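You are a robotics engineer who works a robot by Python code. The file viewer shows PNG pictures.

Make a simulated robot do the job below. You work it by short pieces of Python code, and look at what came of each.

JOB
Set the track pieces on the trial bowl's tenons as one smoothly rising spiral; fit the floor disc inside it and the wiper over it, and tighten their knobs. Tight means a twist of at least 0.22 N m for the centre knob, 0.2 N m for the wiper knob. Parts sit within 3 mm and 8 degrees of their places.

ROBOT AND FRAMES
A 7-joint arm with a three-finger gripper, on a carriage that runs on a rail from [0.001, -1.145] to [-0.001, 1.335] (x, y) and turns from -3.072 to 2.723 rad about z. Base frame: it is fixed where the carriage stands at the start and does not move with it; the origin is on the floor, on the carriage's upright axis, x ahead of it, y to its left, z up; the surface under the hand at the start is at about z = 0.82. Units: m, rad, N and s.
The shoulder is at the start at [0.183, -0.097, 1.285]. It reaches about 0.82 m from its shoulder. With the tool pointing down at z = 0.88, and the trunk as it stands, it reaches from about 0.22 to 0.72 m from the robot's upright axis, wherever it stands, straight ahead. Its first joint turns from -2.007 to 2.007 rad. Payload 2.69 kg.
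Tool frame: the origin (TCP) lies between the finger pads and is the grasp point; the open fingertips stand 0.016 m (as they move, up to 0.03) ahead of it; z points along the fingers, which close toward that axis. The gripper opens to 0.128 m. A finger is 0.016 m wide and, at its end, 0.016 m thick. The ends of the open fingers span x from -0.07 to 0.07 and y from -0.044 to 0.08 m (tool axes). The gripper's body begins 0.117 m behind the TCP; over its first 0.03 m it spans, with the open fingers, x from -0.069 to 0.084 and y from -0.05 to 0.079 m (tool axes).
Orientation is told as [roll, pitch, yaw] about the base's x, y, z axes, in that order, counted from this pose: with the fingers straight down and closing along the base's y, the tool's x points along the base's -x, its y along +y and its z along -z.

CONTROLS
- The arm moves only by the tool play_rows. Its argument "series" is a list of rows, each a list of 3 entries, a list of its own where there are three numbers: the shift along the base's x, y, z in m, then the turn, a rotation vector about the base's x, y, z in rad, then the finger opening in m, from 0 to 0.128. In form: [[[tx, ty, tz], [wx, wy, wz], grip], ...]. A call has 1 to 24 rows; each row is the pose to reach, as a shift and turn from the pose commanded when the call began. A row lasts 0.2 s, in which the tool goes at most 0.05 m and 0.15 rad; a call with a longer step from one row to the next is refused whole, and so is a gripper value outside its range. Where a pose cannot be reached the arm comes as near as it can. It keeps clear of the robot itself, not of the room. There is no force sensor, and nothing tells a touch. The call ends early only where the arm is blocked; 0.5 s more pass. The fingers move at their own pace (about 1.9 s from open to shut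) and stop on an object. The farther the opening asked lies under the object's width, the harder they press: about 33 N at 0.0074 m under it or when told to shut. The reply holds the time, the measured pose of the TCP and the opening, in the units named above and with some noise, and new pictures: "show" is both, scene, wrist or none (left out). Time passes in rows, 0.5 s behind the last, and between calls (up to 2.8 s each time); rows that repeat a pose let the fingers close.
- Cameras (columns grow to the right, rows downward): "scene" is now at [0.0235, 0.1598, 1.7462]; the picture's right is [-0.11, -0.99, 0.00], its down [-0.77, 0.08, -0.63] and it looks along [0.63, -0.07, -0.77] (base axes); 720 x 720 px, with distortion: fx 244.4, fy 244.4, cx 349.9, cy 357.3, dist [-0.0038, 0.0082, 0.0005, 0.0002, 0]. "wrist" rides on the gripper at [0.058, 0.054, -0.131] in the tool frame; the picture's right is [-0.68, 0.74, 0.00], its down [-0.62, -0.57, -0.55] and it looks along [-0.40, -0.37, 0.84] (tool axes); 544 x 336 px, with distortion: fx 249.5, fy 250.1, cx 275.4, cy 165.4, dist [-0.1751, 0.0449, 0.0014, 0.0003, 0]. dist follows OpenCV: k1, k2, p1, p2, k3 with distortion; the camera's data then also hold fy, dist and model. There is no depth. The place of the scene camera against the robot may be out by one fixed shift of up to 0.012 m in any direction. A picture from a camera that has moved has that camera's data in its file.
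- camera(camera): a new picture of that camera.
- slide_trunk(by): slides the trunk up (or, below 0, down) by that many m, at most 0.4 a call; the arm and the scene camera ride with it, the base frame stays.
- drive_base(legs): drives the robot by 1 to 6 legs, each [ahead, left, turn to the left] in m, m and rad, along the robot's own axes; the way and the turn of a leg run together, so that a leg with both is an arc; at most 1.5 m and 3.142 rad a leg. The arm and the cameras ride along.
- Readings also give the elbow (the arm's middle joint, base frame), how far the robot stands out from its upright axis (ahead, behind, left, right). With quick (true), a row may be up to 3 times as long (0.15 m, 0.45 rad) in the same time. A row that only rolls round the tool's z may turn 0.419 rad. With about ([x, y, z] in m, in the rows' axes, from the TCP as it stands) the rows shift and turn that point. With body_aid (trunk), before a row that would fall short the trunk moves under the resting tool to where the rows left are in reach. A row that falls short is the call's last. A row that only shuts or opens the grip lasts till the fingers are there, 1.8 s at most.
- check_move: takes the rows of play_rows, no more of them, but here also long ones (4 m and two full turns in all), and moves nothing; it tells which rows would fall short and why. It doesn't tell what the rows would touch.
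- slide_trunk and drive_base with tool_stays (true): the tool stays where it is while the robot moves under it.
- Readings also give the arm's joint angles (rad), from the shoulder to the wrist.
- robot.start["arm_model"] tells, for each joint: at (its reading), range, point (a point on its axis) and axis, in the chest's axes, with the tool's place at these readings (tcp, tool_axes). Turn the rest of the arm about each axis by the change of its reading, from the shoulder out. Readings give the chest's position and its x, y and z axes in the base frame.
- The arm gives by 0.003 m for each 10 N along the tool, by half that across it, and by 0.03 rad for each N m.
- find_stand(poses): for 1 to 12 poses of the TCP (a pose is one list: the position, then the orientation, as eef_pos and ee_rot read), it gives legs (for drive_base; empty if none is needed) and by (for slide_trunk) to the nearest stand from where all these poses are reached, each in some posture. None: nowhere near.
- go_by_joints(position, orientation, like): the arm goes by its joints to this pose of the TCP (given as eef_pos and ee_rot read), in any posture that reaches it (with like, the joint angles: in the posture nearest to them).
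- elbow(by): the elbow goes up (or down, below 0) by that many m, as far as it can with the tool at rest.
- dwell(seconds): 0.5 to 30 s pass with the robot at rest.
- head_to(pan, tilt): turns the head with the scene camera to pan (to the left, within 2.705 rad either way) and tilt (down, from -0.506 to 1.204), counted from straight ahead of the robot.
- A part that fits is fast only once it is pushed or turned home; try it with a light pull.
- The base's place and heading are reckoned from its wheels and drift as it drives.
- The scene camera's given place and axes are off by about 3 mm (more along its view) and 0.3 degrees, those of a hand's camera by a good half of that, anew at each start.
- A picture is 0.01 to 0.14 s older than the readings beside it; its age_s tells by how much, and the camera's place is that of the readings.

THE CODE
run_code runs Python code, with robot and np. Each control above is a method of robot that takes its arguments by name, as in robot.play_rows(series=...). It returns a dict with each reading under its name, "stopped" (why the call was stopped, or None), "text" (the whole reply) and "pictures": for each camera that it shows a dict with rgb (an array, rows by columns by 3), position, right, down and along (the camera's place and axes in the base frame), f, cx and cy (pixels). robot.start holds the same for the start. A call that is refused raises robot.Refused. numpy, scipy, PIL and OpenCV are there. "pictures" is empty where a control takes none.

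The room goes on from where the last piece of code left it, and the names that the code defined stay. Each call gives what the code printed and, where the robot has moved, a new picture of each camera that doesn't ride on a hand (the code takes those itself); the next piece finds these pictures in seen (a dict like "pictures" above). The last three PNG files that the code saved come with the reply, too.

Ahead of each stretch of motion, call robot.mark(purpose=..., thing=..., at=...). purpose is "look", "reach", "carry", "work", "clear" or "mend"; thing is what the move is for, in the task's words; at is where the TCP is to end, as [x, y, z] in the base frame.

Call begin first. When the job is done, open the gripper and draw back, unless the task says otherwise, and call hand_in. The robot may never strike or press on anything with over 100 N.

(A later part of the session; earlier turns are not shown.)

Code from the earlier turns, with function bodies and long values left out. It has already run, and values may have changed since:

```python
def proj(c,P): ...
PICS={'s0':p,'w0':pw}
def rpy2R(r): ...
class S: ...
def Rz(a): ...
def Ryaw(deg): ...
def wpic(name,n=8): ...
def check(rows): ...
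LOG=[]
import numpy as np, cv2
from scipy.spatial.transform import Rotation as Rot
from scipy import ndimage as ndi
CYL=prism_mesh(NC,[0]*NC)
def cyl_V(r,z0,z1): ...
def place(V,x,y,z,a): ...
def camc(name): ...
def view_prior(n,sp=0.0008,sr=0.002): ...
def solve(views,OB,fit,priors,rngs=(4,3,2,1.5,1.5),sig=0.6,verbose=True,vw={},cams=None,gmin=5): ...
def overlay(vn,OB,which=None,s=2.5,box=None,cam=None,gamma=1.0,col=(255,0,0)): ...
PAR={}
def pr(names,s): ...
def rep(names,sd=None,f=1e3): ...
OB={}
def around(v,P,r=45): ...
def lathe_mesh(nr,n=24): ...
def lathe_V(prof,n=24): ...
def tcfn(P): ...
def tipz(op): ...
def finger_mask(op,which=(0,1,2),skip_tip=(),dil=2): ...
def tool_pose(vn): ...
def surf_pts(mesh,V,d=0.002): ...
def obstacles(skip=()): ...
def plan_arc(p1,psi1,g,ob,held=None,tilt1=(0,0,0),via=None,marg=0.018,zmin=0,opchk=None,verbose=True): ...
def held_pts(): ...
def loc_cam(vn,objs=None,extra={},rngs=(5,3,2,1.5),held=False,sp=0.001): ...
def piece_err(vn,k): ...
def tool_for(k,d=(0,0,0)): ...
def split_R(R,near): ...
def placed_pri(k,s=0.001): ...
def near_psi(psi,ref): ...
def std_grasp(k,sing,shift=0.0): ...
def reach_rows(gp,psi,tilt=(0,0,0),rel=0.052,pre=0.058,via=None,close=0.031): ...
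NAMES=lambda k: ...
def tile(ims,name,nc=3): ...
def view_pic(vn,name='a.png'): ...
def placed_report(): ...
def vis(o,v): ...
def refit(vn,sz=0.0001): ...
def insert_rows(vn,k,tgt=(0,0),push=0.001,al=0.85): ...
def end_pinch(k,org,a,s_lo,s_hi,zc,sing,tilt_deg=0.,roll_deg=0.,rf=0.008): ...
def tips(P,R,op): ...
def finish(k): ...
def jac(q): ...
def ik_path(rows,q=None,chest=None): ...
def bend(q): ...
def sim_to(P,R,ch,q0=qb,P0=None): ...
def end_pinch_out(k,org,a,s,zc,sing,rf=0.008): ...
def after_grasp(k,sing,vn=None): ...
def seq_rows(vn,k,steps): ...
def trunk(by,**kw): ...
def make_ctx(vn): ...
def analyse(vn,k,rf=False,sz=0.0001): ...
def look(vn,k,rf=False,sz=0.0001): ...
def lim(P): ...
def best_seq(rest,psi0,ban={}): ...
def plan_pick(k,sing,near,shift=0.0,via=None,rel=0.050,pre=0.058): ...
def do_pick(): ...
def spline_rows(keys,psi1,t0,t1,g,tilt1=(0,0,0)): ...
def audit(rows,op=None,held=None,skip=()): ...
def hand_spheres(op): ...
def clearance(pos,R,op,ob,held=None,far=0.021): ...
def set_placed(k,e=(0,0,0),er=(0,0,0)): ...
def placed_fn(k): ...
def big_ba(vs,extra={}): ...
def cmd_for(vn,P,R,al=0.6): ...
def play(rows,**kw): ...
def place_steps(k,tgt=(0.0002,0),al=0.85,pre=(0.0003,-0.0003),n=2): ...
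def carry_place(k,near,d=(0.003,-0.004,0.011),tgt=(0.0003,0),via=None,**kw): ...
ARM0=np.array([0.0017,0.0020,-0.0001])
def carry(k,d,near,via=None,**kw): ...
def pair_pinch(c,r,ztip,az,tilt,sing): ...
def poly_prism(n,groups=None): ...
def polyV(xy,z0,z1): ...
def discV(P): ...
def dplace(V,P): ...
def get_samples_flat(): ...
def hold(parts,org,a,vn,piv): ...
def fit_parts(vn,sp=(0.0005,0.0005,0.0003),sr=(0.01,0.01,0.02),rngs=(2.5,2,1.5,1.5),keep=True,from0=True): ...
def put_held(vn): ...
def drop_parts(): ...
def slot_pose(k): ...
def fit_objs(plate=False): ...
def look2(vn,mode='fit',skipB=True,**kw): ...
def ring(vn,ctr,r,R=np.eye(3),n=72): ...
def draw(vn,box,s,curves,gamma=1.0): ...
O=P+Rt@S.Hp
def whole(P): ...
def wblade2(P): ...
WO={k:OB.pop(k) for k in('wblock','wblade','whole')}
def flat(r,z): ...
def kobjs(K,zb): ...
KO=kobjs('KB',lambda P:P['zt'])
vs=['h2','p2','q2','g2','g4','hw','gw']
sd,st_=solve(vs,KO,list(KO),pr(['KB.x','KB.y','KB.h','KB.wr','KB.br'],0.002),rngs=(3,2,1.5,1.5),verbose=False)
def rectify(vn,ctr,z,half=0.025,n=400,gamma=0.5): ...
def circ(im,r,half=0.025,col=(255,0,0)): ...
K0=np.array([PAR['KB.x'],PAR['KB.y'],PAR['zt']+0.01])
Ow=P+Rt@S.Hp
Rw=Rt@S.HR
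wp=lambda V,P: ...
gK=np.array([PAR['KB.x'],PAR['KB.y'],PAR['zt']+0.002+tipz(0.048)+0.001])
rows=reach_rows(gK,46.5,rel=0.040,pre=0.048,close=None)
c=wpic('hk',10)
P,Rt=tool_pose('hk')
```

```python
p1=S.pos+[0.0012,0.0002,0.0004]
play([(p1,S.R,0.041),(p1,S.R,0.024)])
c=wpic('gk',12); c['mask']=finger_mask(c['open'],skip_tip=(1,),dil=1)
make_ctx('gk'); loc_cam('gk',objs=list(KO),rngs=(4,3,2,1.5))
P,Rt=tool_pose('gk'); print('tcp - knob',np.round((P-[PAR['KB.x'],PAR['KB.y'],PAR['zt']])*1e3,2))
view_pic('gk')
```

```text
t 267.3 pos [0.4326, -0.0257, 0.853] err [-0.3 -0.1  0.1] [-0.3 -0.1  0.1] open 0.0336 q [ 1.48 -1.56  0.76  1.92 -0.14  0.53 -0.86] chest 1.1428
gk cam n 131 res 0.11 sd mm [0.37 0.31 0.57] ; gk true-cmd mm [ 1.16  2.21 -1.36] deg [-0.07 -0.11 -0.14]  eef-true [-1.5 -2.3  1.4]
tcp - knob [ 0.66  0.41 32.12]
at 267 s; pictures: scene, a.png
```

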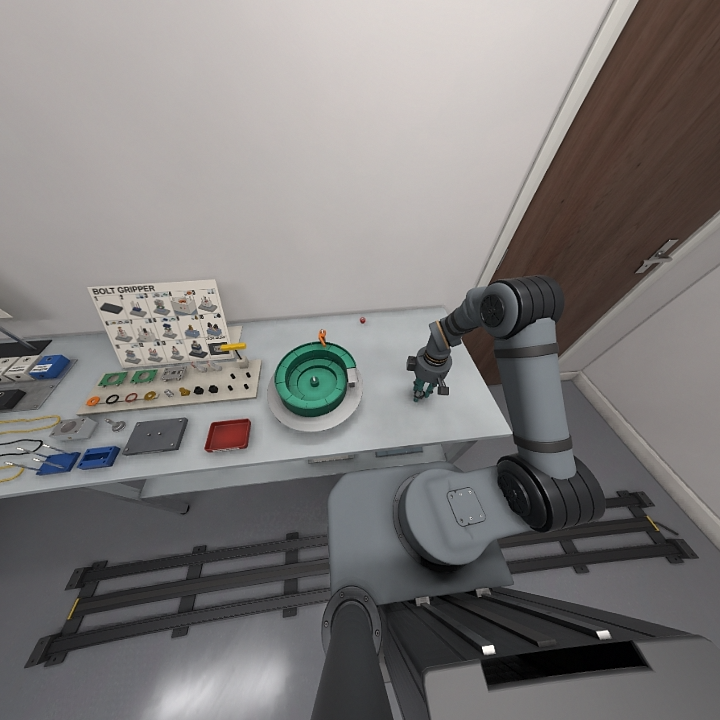

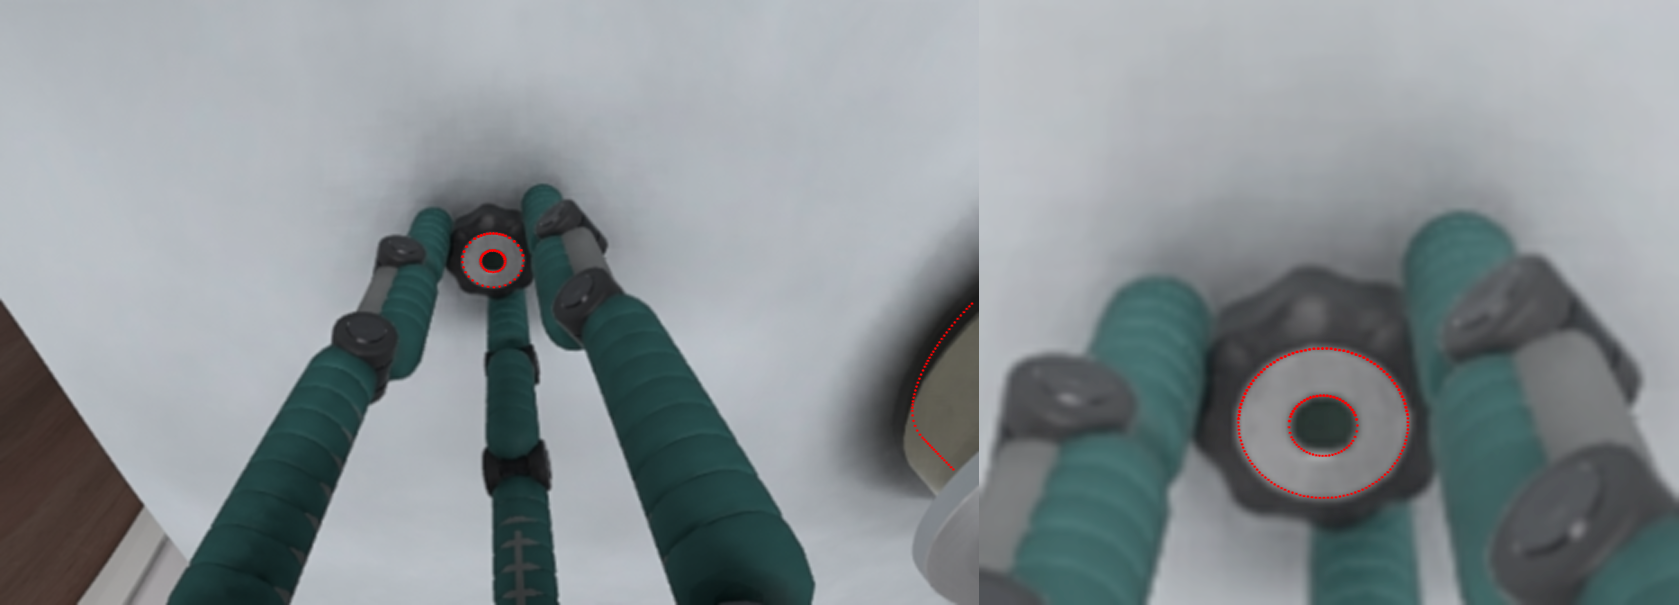

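```python
P,Rt=tool_pose('cd12'); print('hub in tool',np.round(Rt.T@(O-P)*1e3,2))
print([(v,round((PICS[v]['eef'][2]-tool_pose(v)[0][2])*1e3,1)) for v in ['g3','g4','g5','g6','g7','g8','g9','g10','g11','g12','g13','g14','g15','gd']])
P,Rt=tool_pose('gk'); K=np.array([PAR['KB.x'],PAR['KB.y'],PAR['zt']]); print('knob in tool',np.round(Rt.T@(K-P)*1e3,2))
prof=[(0.012,0),(0.012,0.008),(0.0177,0.008),(0.0177,0.018),(0.014,PAR['KB.h']-0.0002)]
KM=lathe_mesh(len(prof)); KV=lathe_V(prof)
parts=[('held',CYL,flat(PAR['KB.wr'],PAR['KB.h']),None),('hbore',CYL,flat(PAR['KB.br'],PAR['KB.h']+0.0001),None)]
hold(parts,K,0.,'gk',[0,0,0.014]); S.pts=surf_pts(KM,KV,0.003)
for k in KO: OB.pop(k)
psi1=190.
S.yawK=np.radians(psi1-S.psi)
S.target=(np.array([PAR['U.x'],PAR['U.y'],PAR['B.z']+0.0331]),Rz(S.yawK))
Pt,Rt1=tool_for(0,(0,0,0.021)); print(Pt,split_R(Rt1,psi1))
rows=plan_arc(Pt-ARM0,psi1,S.g,obstacles(('held','hbore')),held_pts(),(0,0,0),opchk=0.0336)
print(np.round([r[0] for r in rows],3))
audit(rows,0.0336,held_pts(),skip=('held','hbore')); print(np.round(ik_path(rows)[[0,-1]],2))
```

```text
hub in tool [-0.25 -0.41 44.8 ]
[('g3', np.float64(0.3)), ('g4', np.float64(1.5)), ('g5', np.float64(2.7)), ('g6', np.float64(1.3)), ('g7', np.float64(0.6)), ('g8', np.float64(-0.2)), ('g9', np.float64(1.3)), ('g10', np.float64(1.2)), ('g11', np.float64(-0.1)), ('g12', np.float64(1.6)), ('g13', np.float64(0.2)), ('g14', np.float64(1.9)), ('g15', np.float64(0.7)), ('gd', np.float64(0.7))]
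knob in tool [ 0.76  0.27 32.12]
[0.465  0.3314 0.9844] (np.float64(189.85860273962862), array([ 0.0021,  0.0007, -0.    ]))
plan: rows 20 zc 1.044 t1 0 lead 0 start clr 21.0 hand- end clr 21.0 hand-
[[ 0.433 -0.019  0.868]
 [ 0.435 -0.002  0.905]
 [ 0.437  0.017  0.944]
 [ 0.438  0.036  0.982]
 [ 0.44   0.056  1.02 ]
 [ 0.442  0.075  1.043]
 [ 0.443  0.094  1.044]
 [ 0.445  0.113  1.044]
 [ 0.446  0.133  1.044]
 [ 0.448  0.152  1.044]
 [ 0.45   0.171  1.044]
 [ 0.451  0.19   1.044]
 [ 0.453  0.21   1.044]
 [ 0.455  0.229  1.044]
 [ 0.456  0.248  1.044]
 [ 0.458  0.268  1.044]
 [ 0.46   0.287  1.041]
 [ 0.461  0.306  1.02 ]
 [ 0.463  0.323  0.994]
 [ 0.463  0.329  0.984]]
21 21 21 21 21 21 21 21 21 21 21 21 21 21 21 21 21 21 21 21 | step 0.043 0.136 | 20 every row is in reach
[[ 1.46 -1.56  0.72  1.92 -0.15  0.58 -0.91  0.  ]
 [ 0.61 -1.47  0.64  1.45 -0.34  1.23 -2.8   0.  ]]
at 267 s; pictures: scene
```

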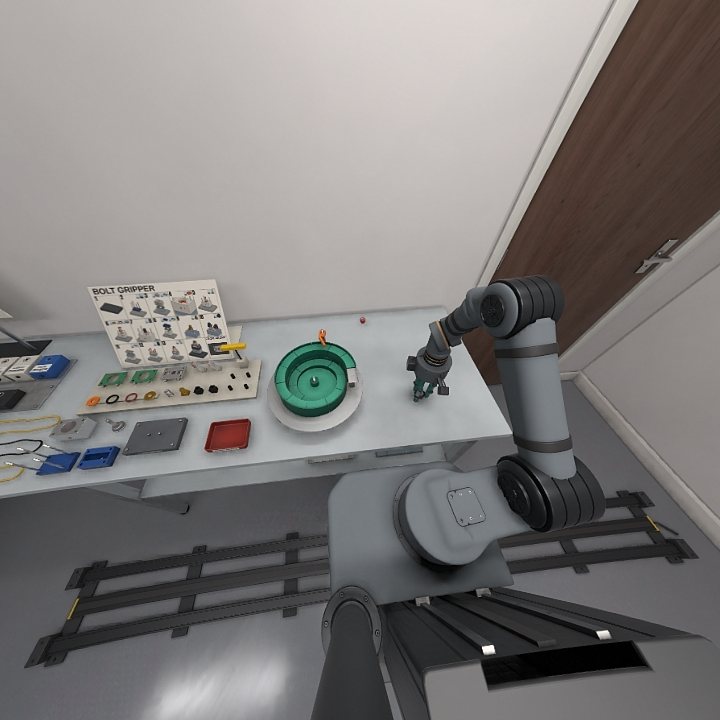

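```python
tp,tR=tcfn(PAR); top=S.Hp+S.HR@[0,0,PAR['KB.h']]; los=(top-tp)/(top-tp)[2]
S.HR=Ryaw(46.5).T.copy(); top=top+0.0009*los; S.Hp=top-S.HR@[0,0,PAR['KB.h']]; S.Hp0,S.HR0=S.Hp.copy(),S.HR.copy(); print(np.round(S.Hp*1e3,2))
Pt,Rt1=tool_for(0,(0,0,0.021))
rows=plan_arc(Pt-ARM0+[0.0006,0,0.0005],psi1,S.g,obstacles(('held','hbore')),held_pts(),(0,0,0),opchk=0.0336)
rows[0]=(rows[0][0]+[0,-0.003,0.001],)+rows[0][1:]
if audit(rows,0.0336,held_pts(),skip=('held','hbore')):
    robot.mark(purpose='carry',thing='centre knob',at=[0.4658,0.3314,0.978])
    play(rows); S.psi=psi1
    e=look2('ak','check',sr=(0.002,0.002,0.002))
    view_pic('ak')
```

```text
[ 0.4  -0.11 33.02]
plan: rows 20 zc 1.046 t1 0 lead 0 start clr 21.0 hand- end clr 21.0 hand-
21 21 21 21 21 21 21 21 21 21 21 21 21 21 21 21 21 21 21 21 | step 0.043 0.136 | 20 every row is in reach
t 271.8 pos [0.4651, 0.3289, 0.9856] err [ 0.8 -0.3 -0.3] [ 0.5  0.1 -0.1] open 0.0336 q [ 0.55 -1.4   0.61  1.51 -0.32  1.19 -2.8 ] chest 1.1429
ak cam n 1313 res 0.16 sd mm [0.17 0.2  0.08] ; ak true-cmd mm [ 2.36  2.61 -1.37] deg [ 0.28  0.11 -0.02]  eef-true [-1.6 -2.9  1.1]
in hand: shift mm [-0.16 -0.08  0.5 ] turn deg [ 0.   -0.01  0.  ] sd [0.22 0.05 0.43] [0.11 0.11 0.11] n 124 res 0.18
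piece vs slot (out, ccw, up) mm [-0.51 -1.33 20.23] deg [-0.16 -0.25 -0.02]
at 272 s; pictures: scene, a.png
```

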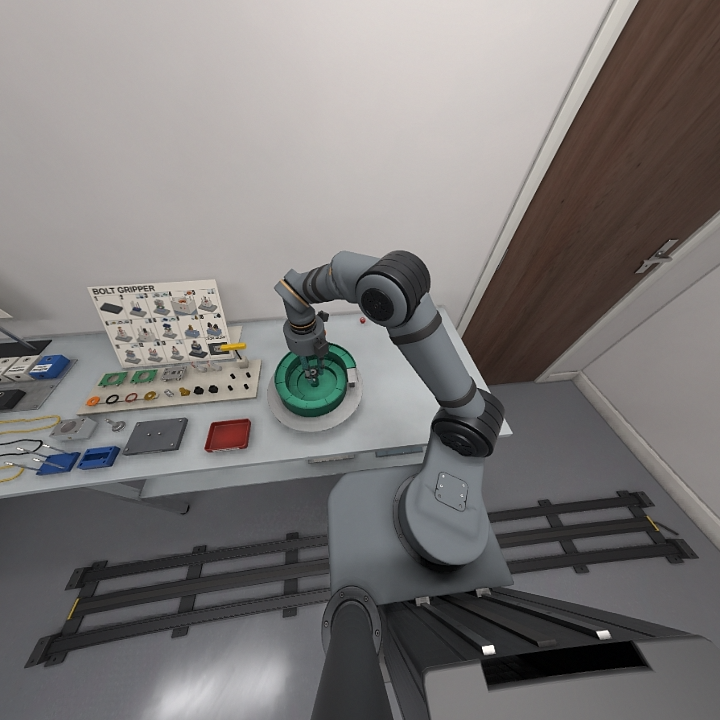

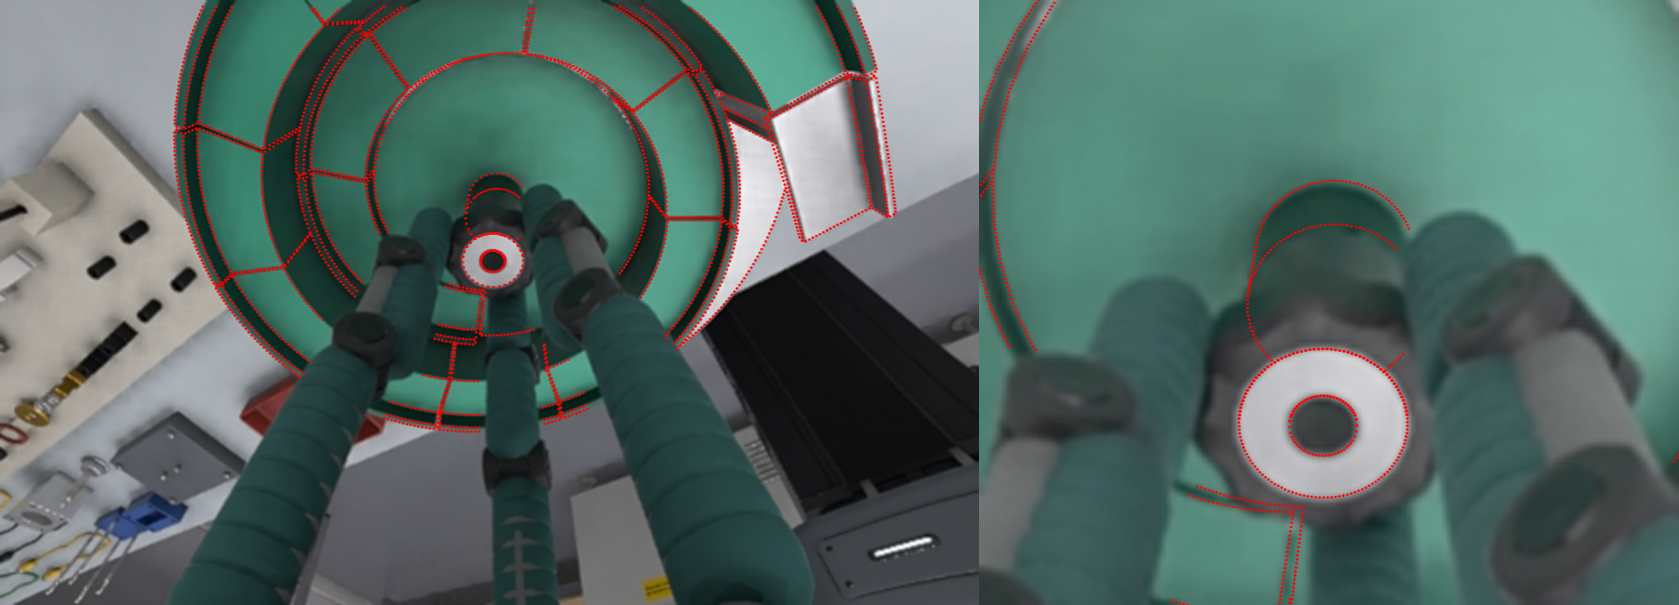

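```python
def kerr(vn):
    P,Rt=tool_pose(vn); Ok=P+Rt@S.Hp; up=Rt@S.HR[:,2]; d=(Ok-S.target[0])*1e3
    print('knob bottom vs seat (x,y,z) mm',np.round(d,2),'lean deg',np.round(np.degrees(up[:2]),2)); return d
play(seq_rows(S.vn,0,[((0,0,0.0172),2,0.9)]))
e=look2('bk','check',sr=(0.002,0.002,0.002)); kerr('bk')
```

```text
t 272.4 pos [0.4656, 0.3297, 0.9816] err [ 2.5  1.  -1.1] [ 0.2  0.1 -0.2] open 0.0336 q [ 0.55 -1.4   0.62  1.52 -0.32  1.19 -2.79] chest 1.1428
bk cam n 1357 res 0.15 sd mm [0.17 0.2  0.08] ; bk true-cmd mm [ 2.44  2.48 -1.65] deg [0.05 0.23 0.05]  eef-true [ 0.  -1.4  0.5]
in hand: shift mm [-0.16 -0.08  0.49] turn deg [ 0.   -0.01  0.  ] sd [0.22 0.05 0.41] [0.11 0.11 0.11] n 127 res 0.17
piece vs slot (out, ccw, up) mm [-0.18  0.12 16.79] deg [0.25 0.04 0.07]
knob bottom vs seat (x,y,z) mm [ 0.07 -0.2  16.79] lean deg [0.12 0.23]
at 272 s; pictures: scene
```

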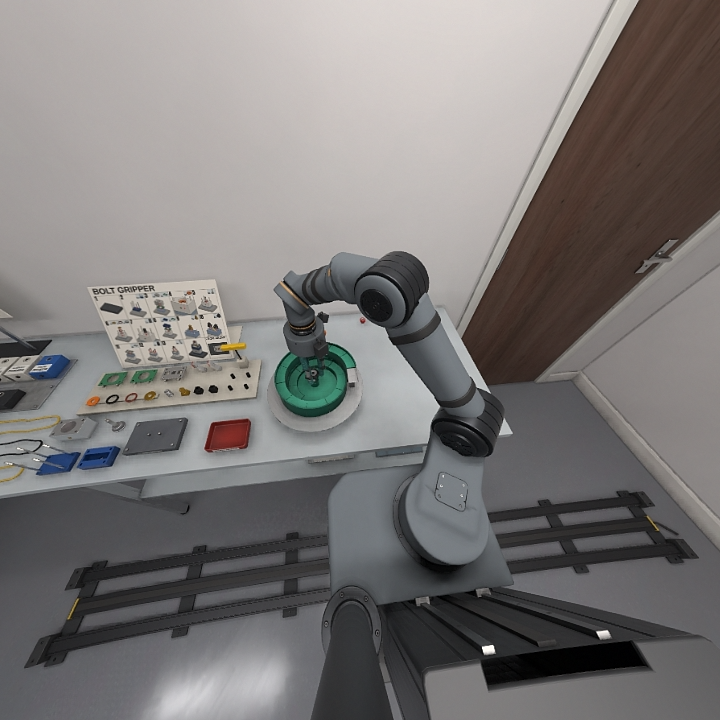

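```python
play(seq_rows(S.vn,0,[((0,0,0.011),2,1.0)]))
e=look2('ck','check',sr=(0.002,0.002,0.002)); kerr('ck')
view_pic('ck')
```

```text
t 273.3 pos [0.4634, 0.3298, 0.9754] err [ 0.4  1.1 -1.5] [-0.2 -0.2 -0. ] open 0.0336 q [ 0.55 -1.41  0.62  1.53 -0.32  1.16 -2.77] chest 1.1428
ck cam n 1431 res 0.16 sd mm [0.16 0.19 0.07] ; ck true-cmd mm [ 1.69  2.53 -1.25] deg [-0.21 -0.13  0.09]  eef-true [-1.3 -1.5 -0.3]
in hand: shift mm [-0.16 -0.09  0.49] turn deg [ 0.   -0.01  0.  ] sd [0.22 0.05 0.41] [0.11 0.11 0.11] n 127 res 0.16
piece vs slot (out, ccw, up) mm [ 0.38  0.4  11.41] deg [-0.01  0.45  0.03]
knob bottom vs seat (x,y,z) mm [-0.54 -0.1  11.41] lean deg [-0.36  0.26]
at 273 s; pictures: scene, a.png
```

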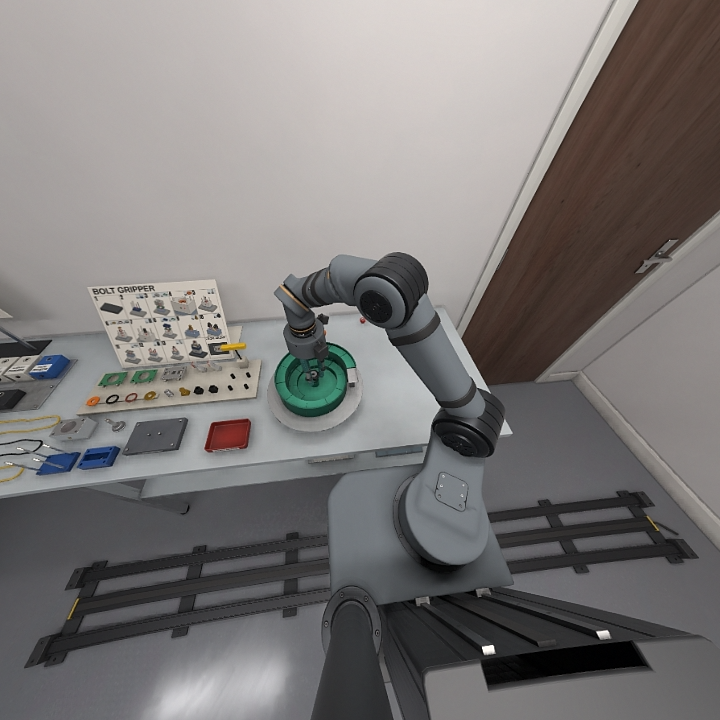

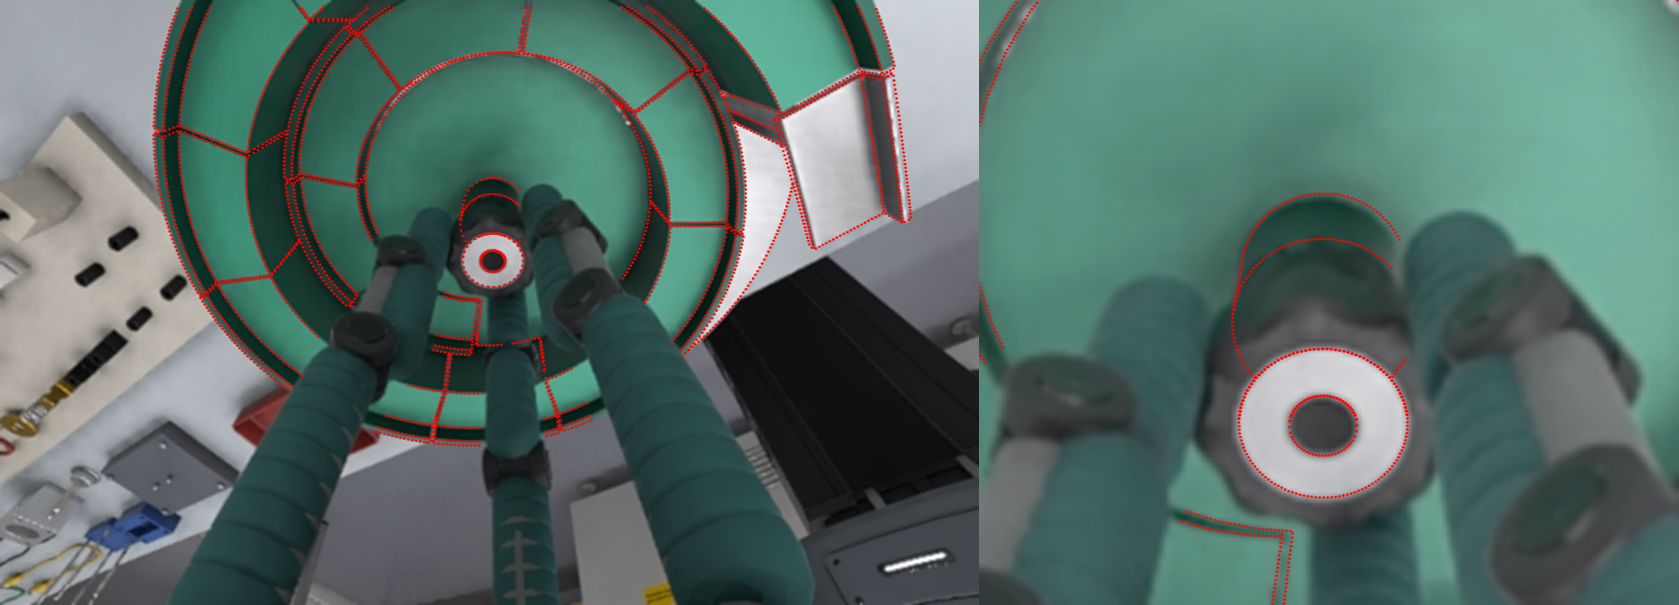

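```python
play(seq_rows(S.vn,0,[((0,0,0.0062),2,0.9)]))
e=look2('dk','check',sr=(0.002,0.002,0.002)); kerr('dk')
```

```text
t 274.1 pos [0.4638, 0.3283, 0.971] err [ 0.1 -0.4 -0.6] [ 0.2 -0.1 -0. ] open 0.0336 q [ 0.56 -1.41  0.63  1.53 -0.3   1.14 -2.78] chest 1.1428
dk cam n 1445 res 0.17 sd mm [0.15 0.18 0.07] ; dk true-cmd mm [ 1.38  2.42 -0.86] deg [0.01 0.   0.15]  eef-true [-1.3 -2.8  0.3]
in hand: shift mm [-0.14 -0.09  0.46] turn deg [-0.   -0.01  0.  ] sd [0.21 0.05 0.4 ] [0.11 0.11 0.11] n 130 res 0.16
piece vs slot (out, ccw, up) mm [0.35 0.18 6.47] deg [-0.1  -0.24  0.06]
knob bottom vs seat (x,y,z) mm [-0.39  0.07  6.47] lean deg [ 0.14 -0.22]
at 274 s; pictures: scene
```

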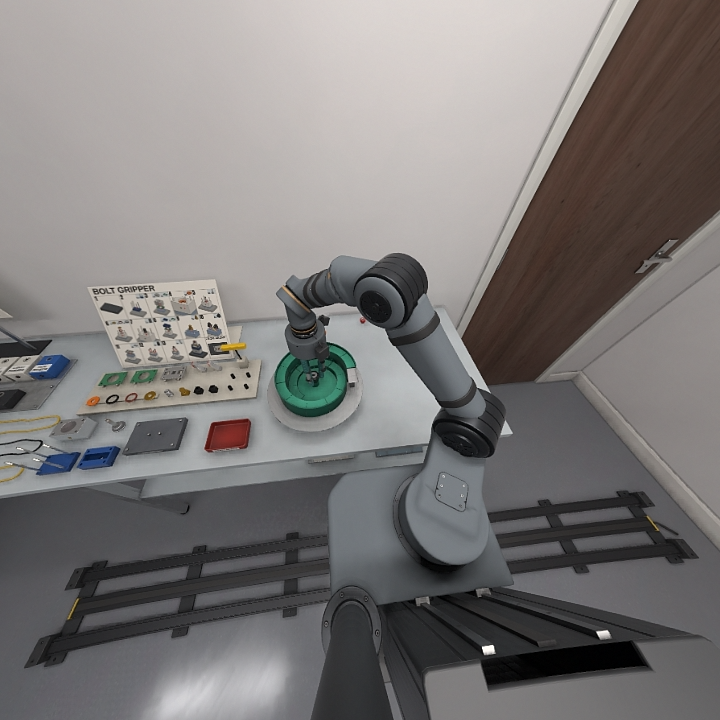

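```python
play(seq_rows(S.vn,0,[((0,0,0.0018),2,0.95)]))
e=look2('ek','check',sr=(0.002,0.002,0.002)); kerr('ek')
view_pic('ek')
```

```text
t 274.9 pos [0.4632, 0.3287, 0.9687] err [-0.8 -0.1  1.8] [0.2 0.2 0. ] open 0.0336 q [ 0.56 -1.4   0.64  1.53 -0.3   1.14 -2.78] chest 1.1423
ek cam n 1475 res 0.16 sd mm [0.14 0.17 0.07] ; ek true-cmd mm [1.15 2.82 1.82] deg [0.15 0.17 0.18]  eef-true [-2.  -2.9 -0. ]
in hand: shift mm [-0.09 -0.09  0.4 ] turn deg [ 0.   -0.01  0.  ] sd [0.21 0.05 0.4 ] [0.11 0.11 0.11] n 130 res 0.15
piece vs slot (out, ccw, up) mm [ 0.58 -0.2   4.44] deg [-0.01 -0.22  0.03]
knob bottom vs seat (x,y,z) mm [-0.35  0.5   4.44] lean deg [ 0.17 -0.14]
at 275 s; pictures: scene, a.png
```

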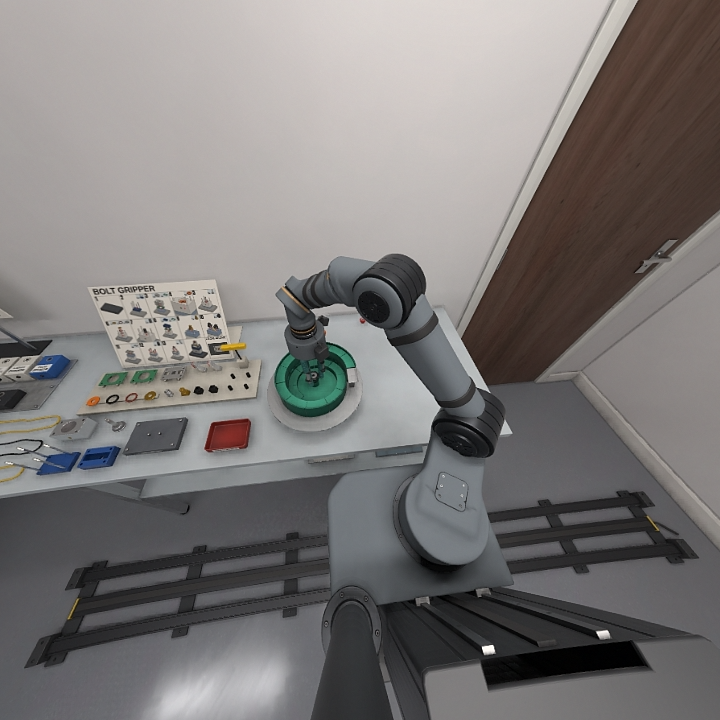

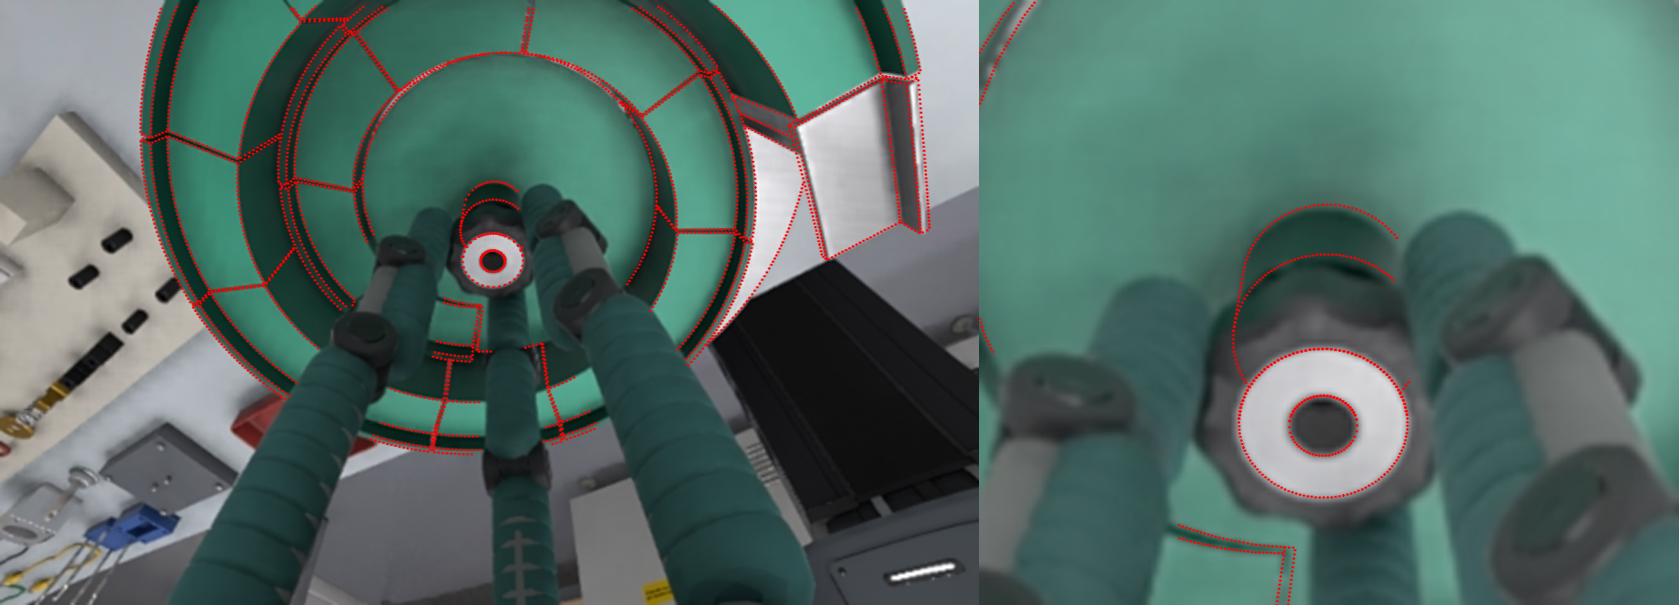

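```python
def roll_rows(deg,g=None,R0_=None,P0=None,step=22.,ease=True):
    """pure roll round the tool's own axis; deg>0 is counter-clockwise seen from above"""
    R0_=S.R if R0_ is None else R0_; P0=S.pos if P0 is None else P0; g=S.g if g is None else g
    n=int(np.ceil(abs(deg)/step)); w=np.ones(n)
    if ease and n>=4:
        n=int(np.ceil(abs(deg)/step+1)); w=np.ones(n); w[0]=w[-1]=0.5
    f=np.cumsum(w)/w.sum()
    return [(P0.copy(),R0_@Rz(-np.radians(deg*x)),g) for x in f]
rows=roll_rows(-160); print(check(roll_rows(-320))['text'])
robot.mark(purpose='work',thing='centre knob',at=[0.4658,0.3314,0.967])
play(rows); S.psi-=160
e=look2('fk','check',sr=(0.002,0.002,0.002)); kerr('fk')
view_pic('fk')
```

```text
would fall short: row 9, 10, 11, 12, 13, 14, 15, 16 (row 9: joint 7 at its end (1 is at the shoulder); short by 0.001 m and 2.862 rad; another posture of the arm reaches the last pose; with body_aid the robot looks for a place from which the rows are in reach)
t 277.0 pos [0.4655, 0.3298, 0.969] err [1.5 1.  2.1] [ 0.  -0.3  0.3] open 0.0336 q [ 0.58 -1.44  0.66  1.5  -0.32  1.15  0.02] chest 1.1421
fk cam n 1530 res 0.18 sd mm [0.16 0.15 0.08] ; fk true-cmd mm [2.31 2.77 1.27] deg [ 0.06 -0.3   0.29]  eef-true [-0.8 -1.8  0.8]
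in hand: shift mm [-0.31 -0.08  0.65] turn deg [-0.   -0.02  0.  ] sd [0.22 0.05 0.41] [0.11 0.11 0.11] n 130 res 0.15
piece vs slot (out, ccw, up) mm [-0.39 -0.19  3.9 ] deg [  -0.36   -0.24 -159.85]
knob bottom vs seat (x,y,z) mm [ 0.42 -0.08  3.9 ] lean deg [-0.3  -0.04]
at 277 s; pictures: scene, a.png
```

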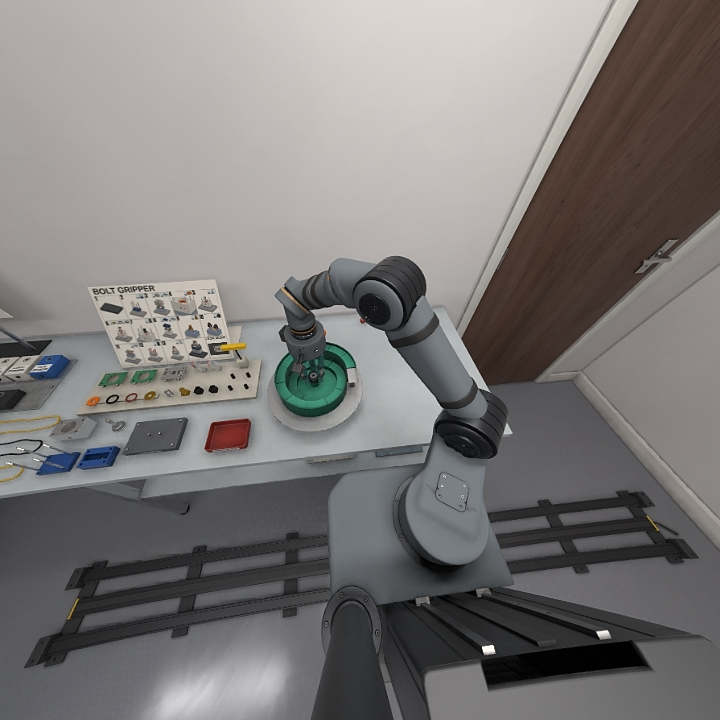

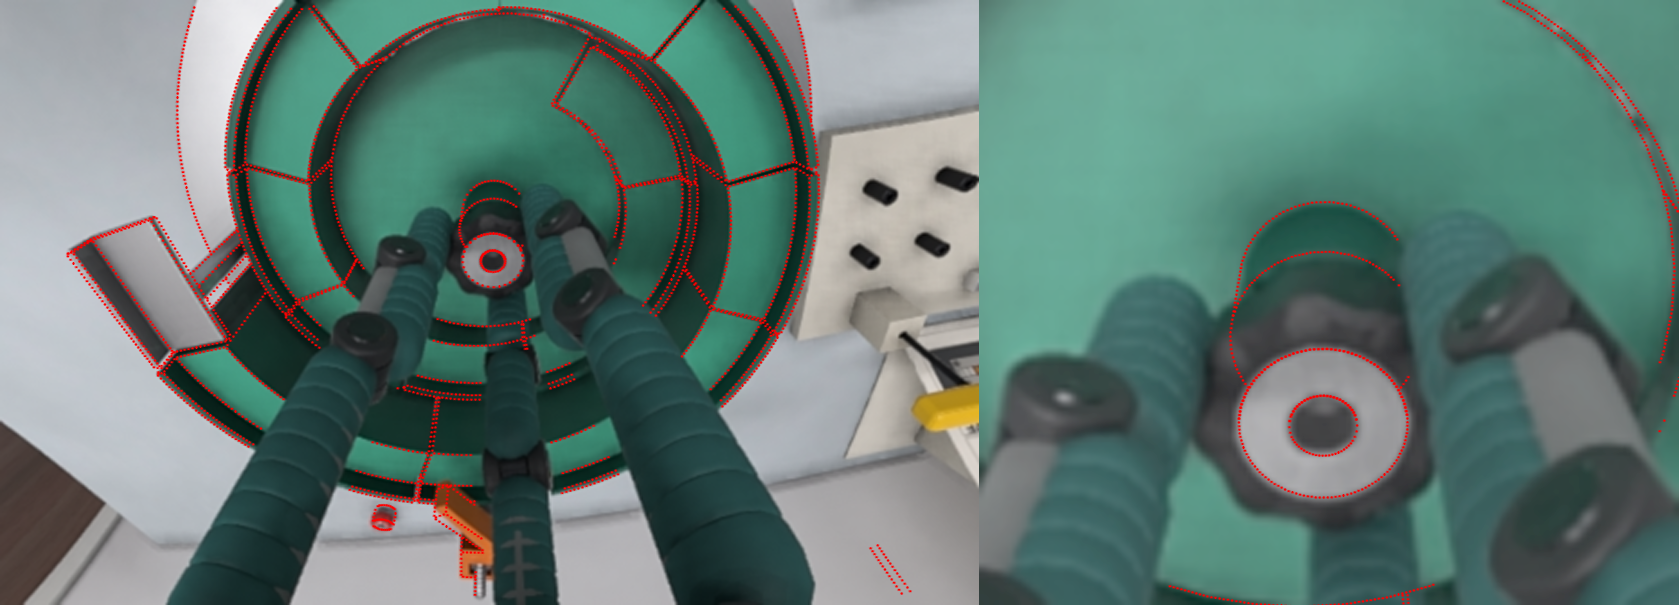

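```python
def roll_series(deg,g,pre=None,dz=0.,step=23.):
    """rows for a roll round the tool's axis (deg>0: counter-clockwise from above), eased at both ends; pre: a grip row first; dz: small sink in the first row"""
    ax=-S.R[:,2]; a=abs(deg); e=8.0
    if a<=2*e: ang=np.linspace(0,a,int(np.ceil(a/e))+1)[1:]
    else:
        n=int(np.ceil((a-2*e)/step)); ang=np.r_[e+(a-2*e)*np.arange(n+1)/n,a]
    ser=[] if pre is None else [[[0,0,0],[0,0,0],pre]]
    for x in ang: ser.append([[0,0,dz],[float(v) for v in ax*np.radians(x*np.sign(deg))],g])
    return ser
def roll(deg,g,pre=None,dz=0.,do=True):
    ser=roll_series(deg,g,pre,dz)
    ck=robot.check_move(series=ser)['text']
    if 'every row' not in ck or not do: print(ck); return False
    r=robot.play_rows(series=ser); S.last=r
    S.R=Rot.from_rotvec(ser[-1][1]).as_matrix()@S.R; S.pos=S.pos+[0,0,dz]; S.g=g; S.psi+=deg
    LOG.append((r['time_s'],S.pos.copy(),np.array(r['eef_pos']),r['opening'],r['stopped']))
    if r['stopped']: print('STOPPED',r['text']); raise RuntimeError('stopped')
    e=np.array(r['eef_pos'])-S.pos; er=Rot.from_matrix(rpy2R(r['ee_rot'])@S.R.T).as_rotvec()
    print('t',r['time_s'],'err',np.round(e*1e3,1),np.round(np.degrees(er),2),'open',r['opening'],'q',np.round(r['joint angles'],3)); return True
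if roll(-165,S.g):
    e=look2('gk1','check',sr=(0.002,0.002,0.002)); kerr('gk1')
    roll(330,0.042,pre=0.042,do=False)
```

```text
t 279.1 err [0.4 1.7 1.6] [-0.07  0.16 -0.02] open 0.0336 q [ 0.644 -1.497  0.691  1.435 -0.323  1.196  2.883]
gk1 cam n 1572 res 0.19 sd mm [0.17 0.17 0.07] ; gk1 true-cmd mm [1.38 2.33 0.69] deg [ 0.07  0.25 -0.22]  eef-true [-1.  -0.6  0.9]
in hand: shift mm [-0.19 -0.11  0.55] turn deg [-0.   -0.02  0.  ] sd [0.21 0.05 0.41] [0.11 0.11 0.11] n 130 res 0.15
piece vs slot (out, ccw, up) mm [0.35 0.08 3.32] deg [ 0.02 -0.25 34.64]
knob bottom vs seat (x,y,z) mm [-0.33  0.15  3.32] lean deg [ 0.24 -0.06]
every row is in reach
at 279 s; pictures: scene
```

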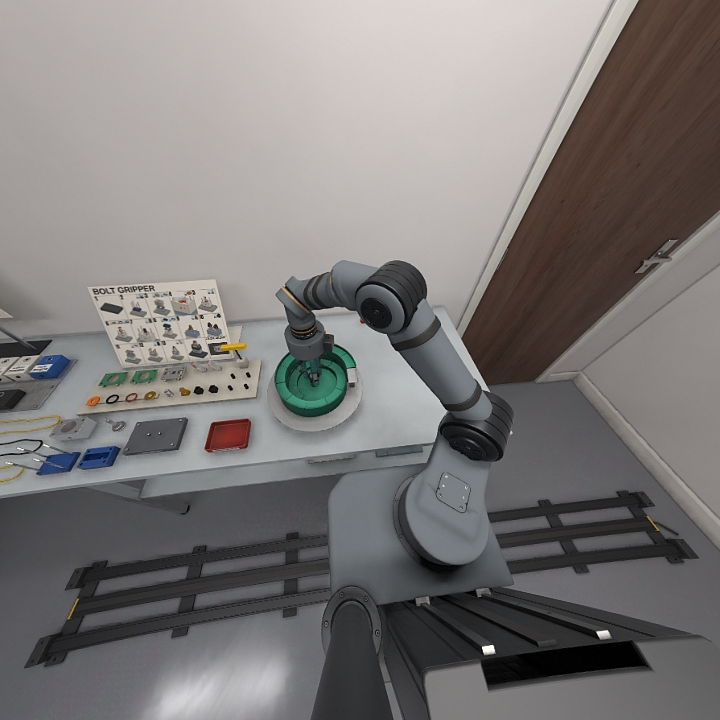

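```python
drop_parts()
PAR['KB.x'],PAR['KB.y'],PAR['KB.z']=PAR['U.x'],PAR['U.y'],S.target[0][2]+0.0038
KO=kobjs('KB',lambda P:P['KB.z'])
OB['KB']=dict(mesh=KM,fn=lambda P: place(KV,P['KB.x'],P['KB.y'],P['KB.z'],0),since=len(PICS))
def lobes(vn,K,r0,r1,zoff,nl=8):
    """phase of the lobes from the darkness along their top rim"""
    a=np.radians(np.arange(0,360,2.)); rr=np.linspace(r0,r1,5); cc=camc(vn); im=PICS[vn]['rgb'].astype(np.float32); m=PICS[vn]['mask']
    Pw=np.array([[PAR[K+'.x']+r*np.cos(x),PAR[K+'.y']+r*np.sin(x),PAR[K+'.z']+zoff] for r in rr for x in a]); u=proj(cc,Pw)
    f=(im[...,1]-im[...,0])/(im.sum(2)+20)
    v=ndi.map_coordinates(f,[u[:,1],u[:,0]],order=1).reshape(len(rr),-1).mean(0); bad=ndi.map_coordinates(m.astype(float),[u[:,1],u[:,0]],order=1).reshape(len(rr),-1).max(0)>0.1
    return a,v,bad
def knob_look(vn,K='KB',seat=None):
    c=wpic(vn,12); c['mask']=finger_mask(c['open'],skip_tip=(1,),dil=1)
    solve([vn],OB,fit_objs(True),view_prior(vn,0.001),rngs=(5,3),verbose=False); make_ctx(vn)
    loc_cam(vn,objs=fit_objs(True),rngs=(2,1.5,1.5))
    O_=kobjs(K,lambda P:P[K+'.z']); ctx=c.pop('ctx',None)
    sd,st_=solve([vn],O_,list(O_),pr([K+'.z'],0.003),rngs=(3,2,1.5,1.5),verbose=False,gmin=2)
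    P,Rt=tool_pose(vn); yaw=np.degrees(Rot.from_matrix(Rt@c['cR'].T).as_rotvec()[2])
    print(f"{vn}: knob above seat {1e3*(PAR[K+'.z']-S.target[0][2]):.2f} +-{sd[K+'.z']*1e3:.2f}  tcp-knob {np.round((P-[PAR[K+'.x'],PAR[K+'.y'],PAR[K+'.z']])*1e3,2)} yaw true-cmd {yaw:.2f} psi {S.psi:.1f}")
    return yaw
print([k for k in PICS['gk1'].keys()])
robot.mark(purpose='work',thing='centre knob',at=[0.4658,0.3314,0.966])
if roll(330,0.042,pre=0.042):
    knob_look('r1')
    tile([overlay('r1',OB|KO,s=1.8),overlay('r1',KO,s=5,box=(205,80,345,201),gamma=0.6)],'a.png')
```

```text
['position', 'right', 'down', 'along', 'f', 'cx', 'cy', 'fy', 'dist', 'model', 'age_s', 'rgb', 'sd', 'eef', 'rot', 'open', 'cpos', 'cR', 'q', 'base', 'chest', 'mask']
t 283.5 err [-0.3  1.1 -1.7] [-0.07  0.1   0.36] open 0.0417 q [ 0.459 -1.304  0.593  1.62  -0.291  1.089 -2.859]
r1 cam n 1503 res 0.18 sd mm [0.13 0.16 0.06] ; r1 true-cmd mm [ 1.1   2.4  -1.42] deg [-0.06  0.17  0.25]  eef-true [-1.4 -1.3 -0.3]
r1: knob above seat 4.44 +-0.12  tcp-knob [-0.67 -0.18 29.78] yaw true-cmd 0.25 psi 195.0
at 283 s; pictures: scene, a.png
```

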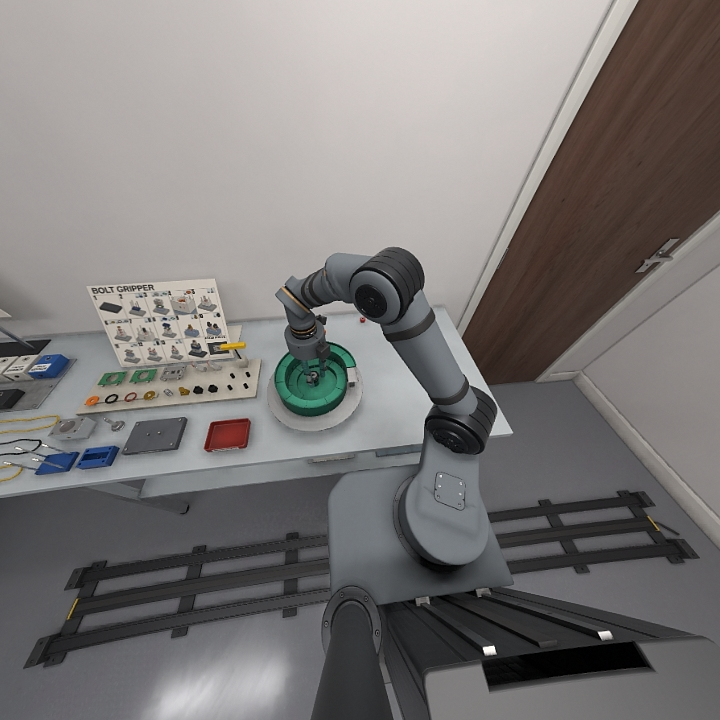

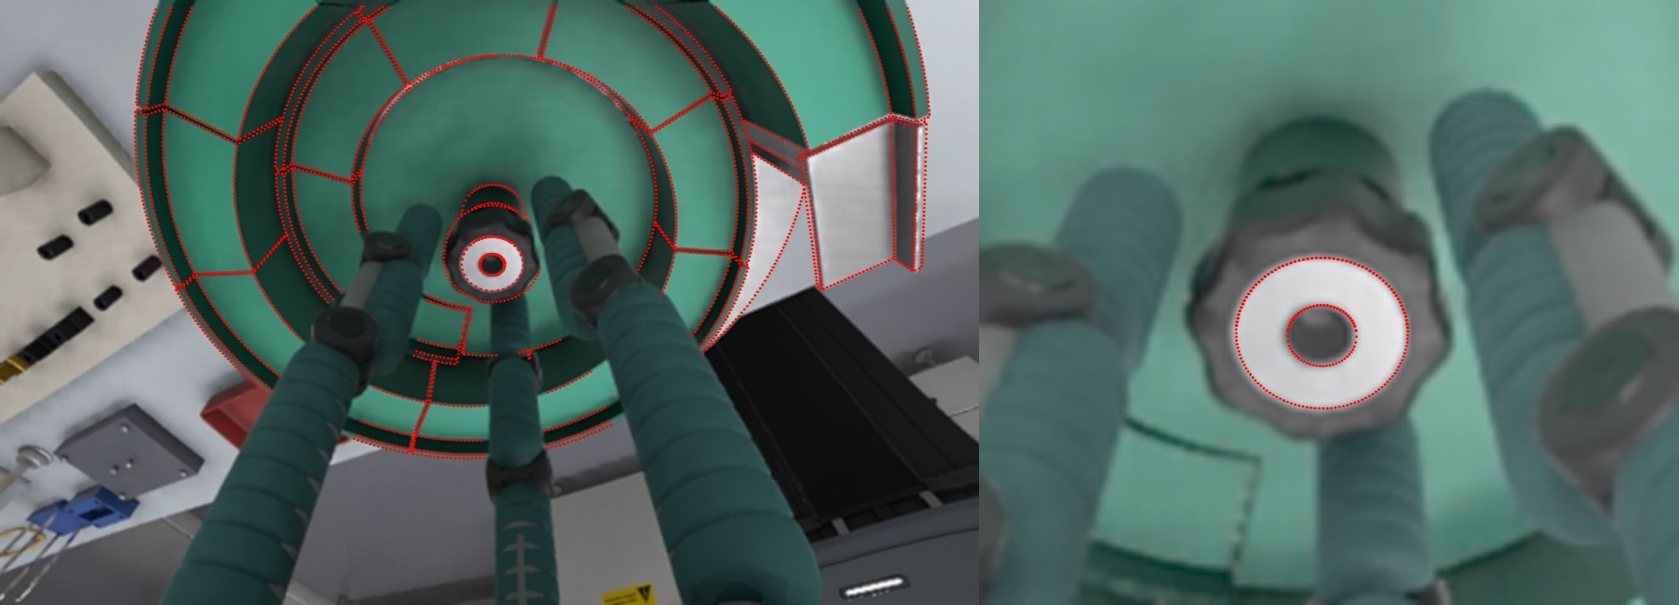

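```python
if roll(-330,0.0305,pre=0.0305):
    knob_look('s2')
    tile([overlay('s2',OB|KO,s=1.8),overlay('s2',KO,s=5,box=(205,80,345,201),gamma=0.6)],'a.png')
```

```text
t 287.5 err [ 0.5  1.4 -1.7] [ 0.05 -0.12 -0.13] open 0.0337 q [ 0.592 -1.445  0.661  1.511 -0.307  1.131  2.908]
s2 cam n 64 res 0.75 sd mm [0.67 0.6  0.41] ; s2 true-cmd mm [ 2.43  0.84 -1.59] deg [ 0.02 -0.2  -0.18]  eef-true [-2.   0.6 -0.1]
s2: knob above seat 3.80 +-0.18  tcp-knob [ 0.66 -1.74 30.26] yaw true-cmd -0.18 psi -135.0
at 288 s; pictures: scene, a.png
```

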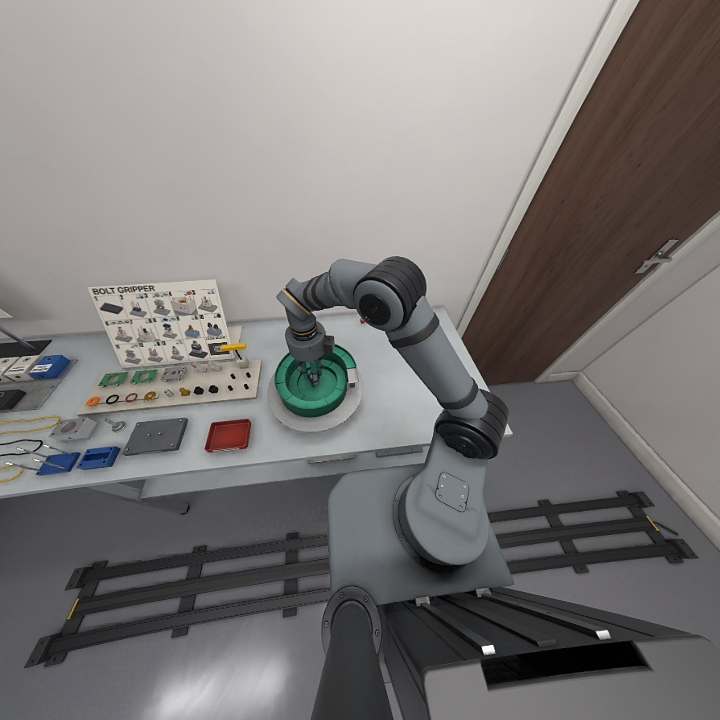

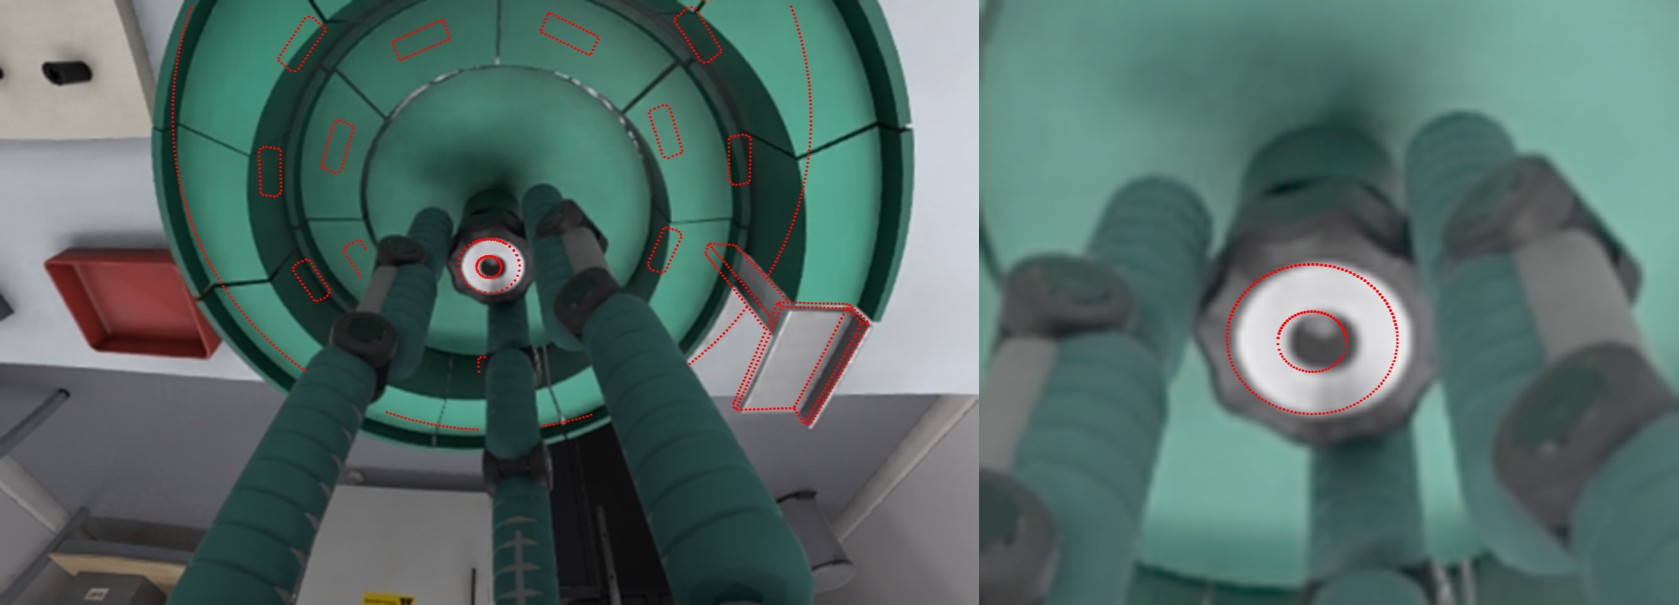

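```python
knob_look('KBs2')
def kview(vn,K='KB',name='a.png'):
    O_=kobjs(K,lambda P:P[K+'.z']); tile([overlay(vn,OB|O_,s=1.8),overlay(vn,O_,s=5,box=(205,80,345,201),gamma=0.6)],name)
def krect(vn,K='KB',dz=0.002,half=0.025):
    return rectify(vn,[PAR[K+'.x'],PAR[K+'.y']],PAR[K+'.z']+PAR[K+'.h']-dz,half=half)
z2=PAR['KB.z']; ims=[krect('KBs2')]; PAR['KB.z']=S.target[0][2]+0.00444; ims=[krect('r1')]+ims; PAR['KB.z']=z2
tile(ims,'b.png'); kview('KBs2')
```

```text
KBs2 cam n 1570 res 0.19 sd mm [0.16 0.16 0.07] ; KBs2 true-cmd mm [ 2.39  2.55 -2.7 ] deg [ 0.19 -0.09 -0.31]  eef-true [-1.9 -1.2  1. ]
KBs2: knob above seat 2.85 +-0.11  tcp-knob [ 0.62 -0.03 30.09] yaw true-cmd -0.31 psi -135.0
at 288 s; pictures: b.png, a.png
```

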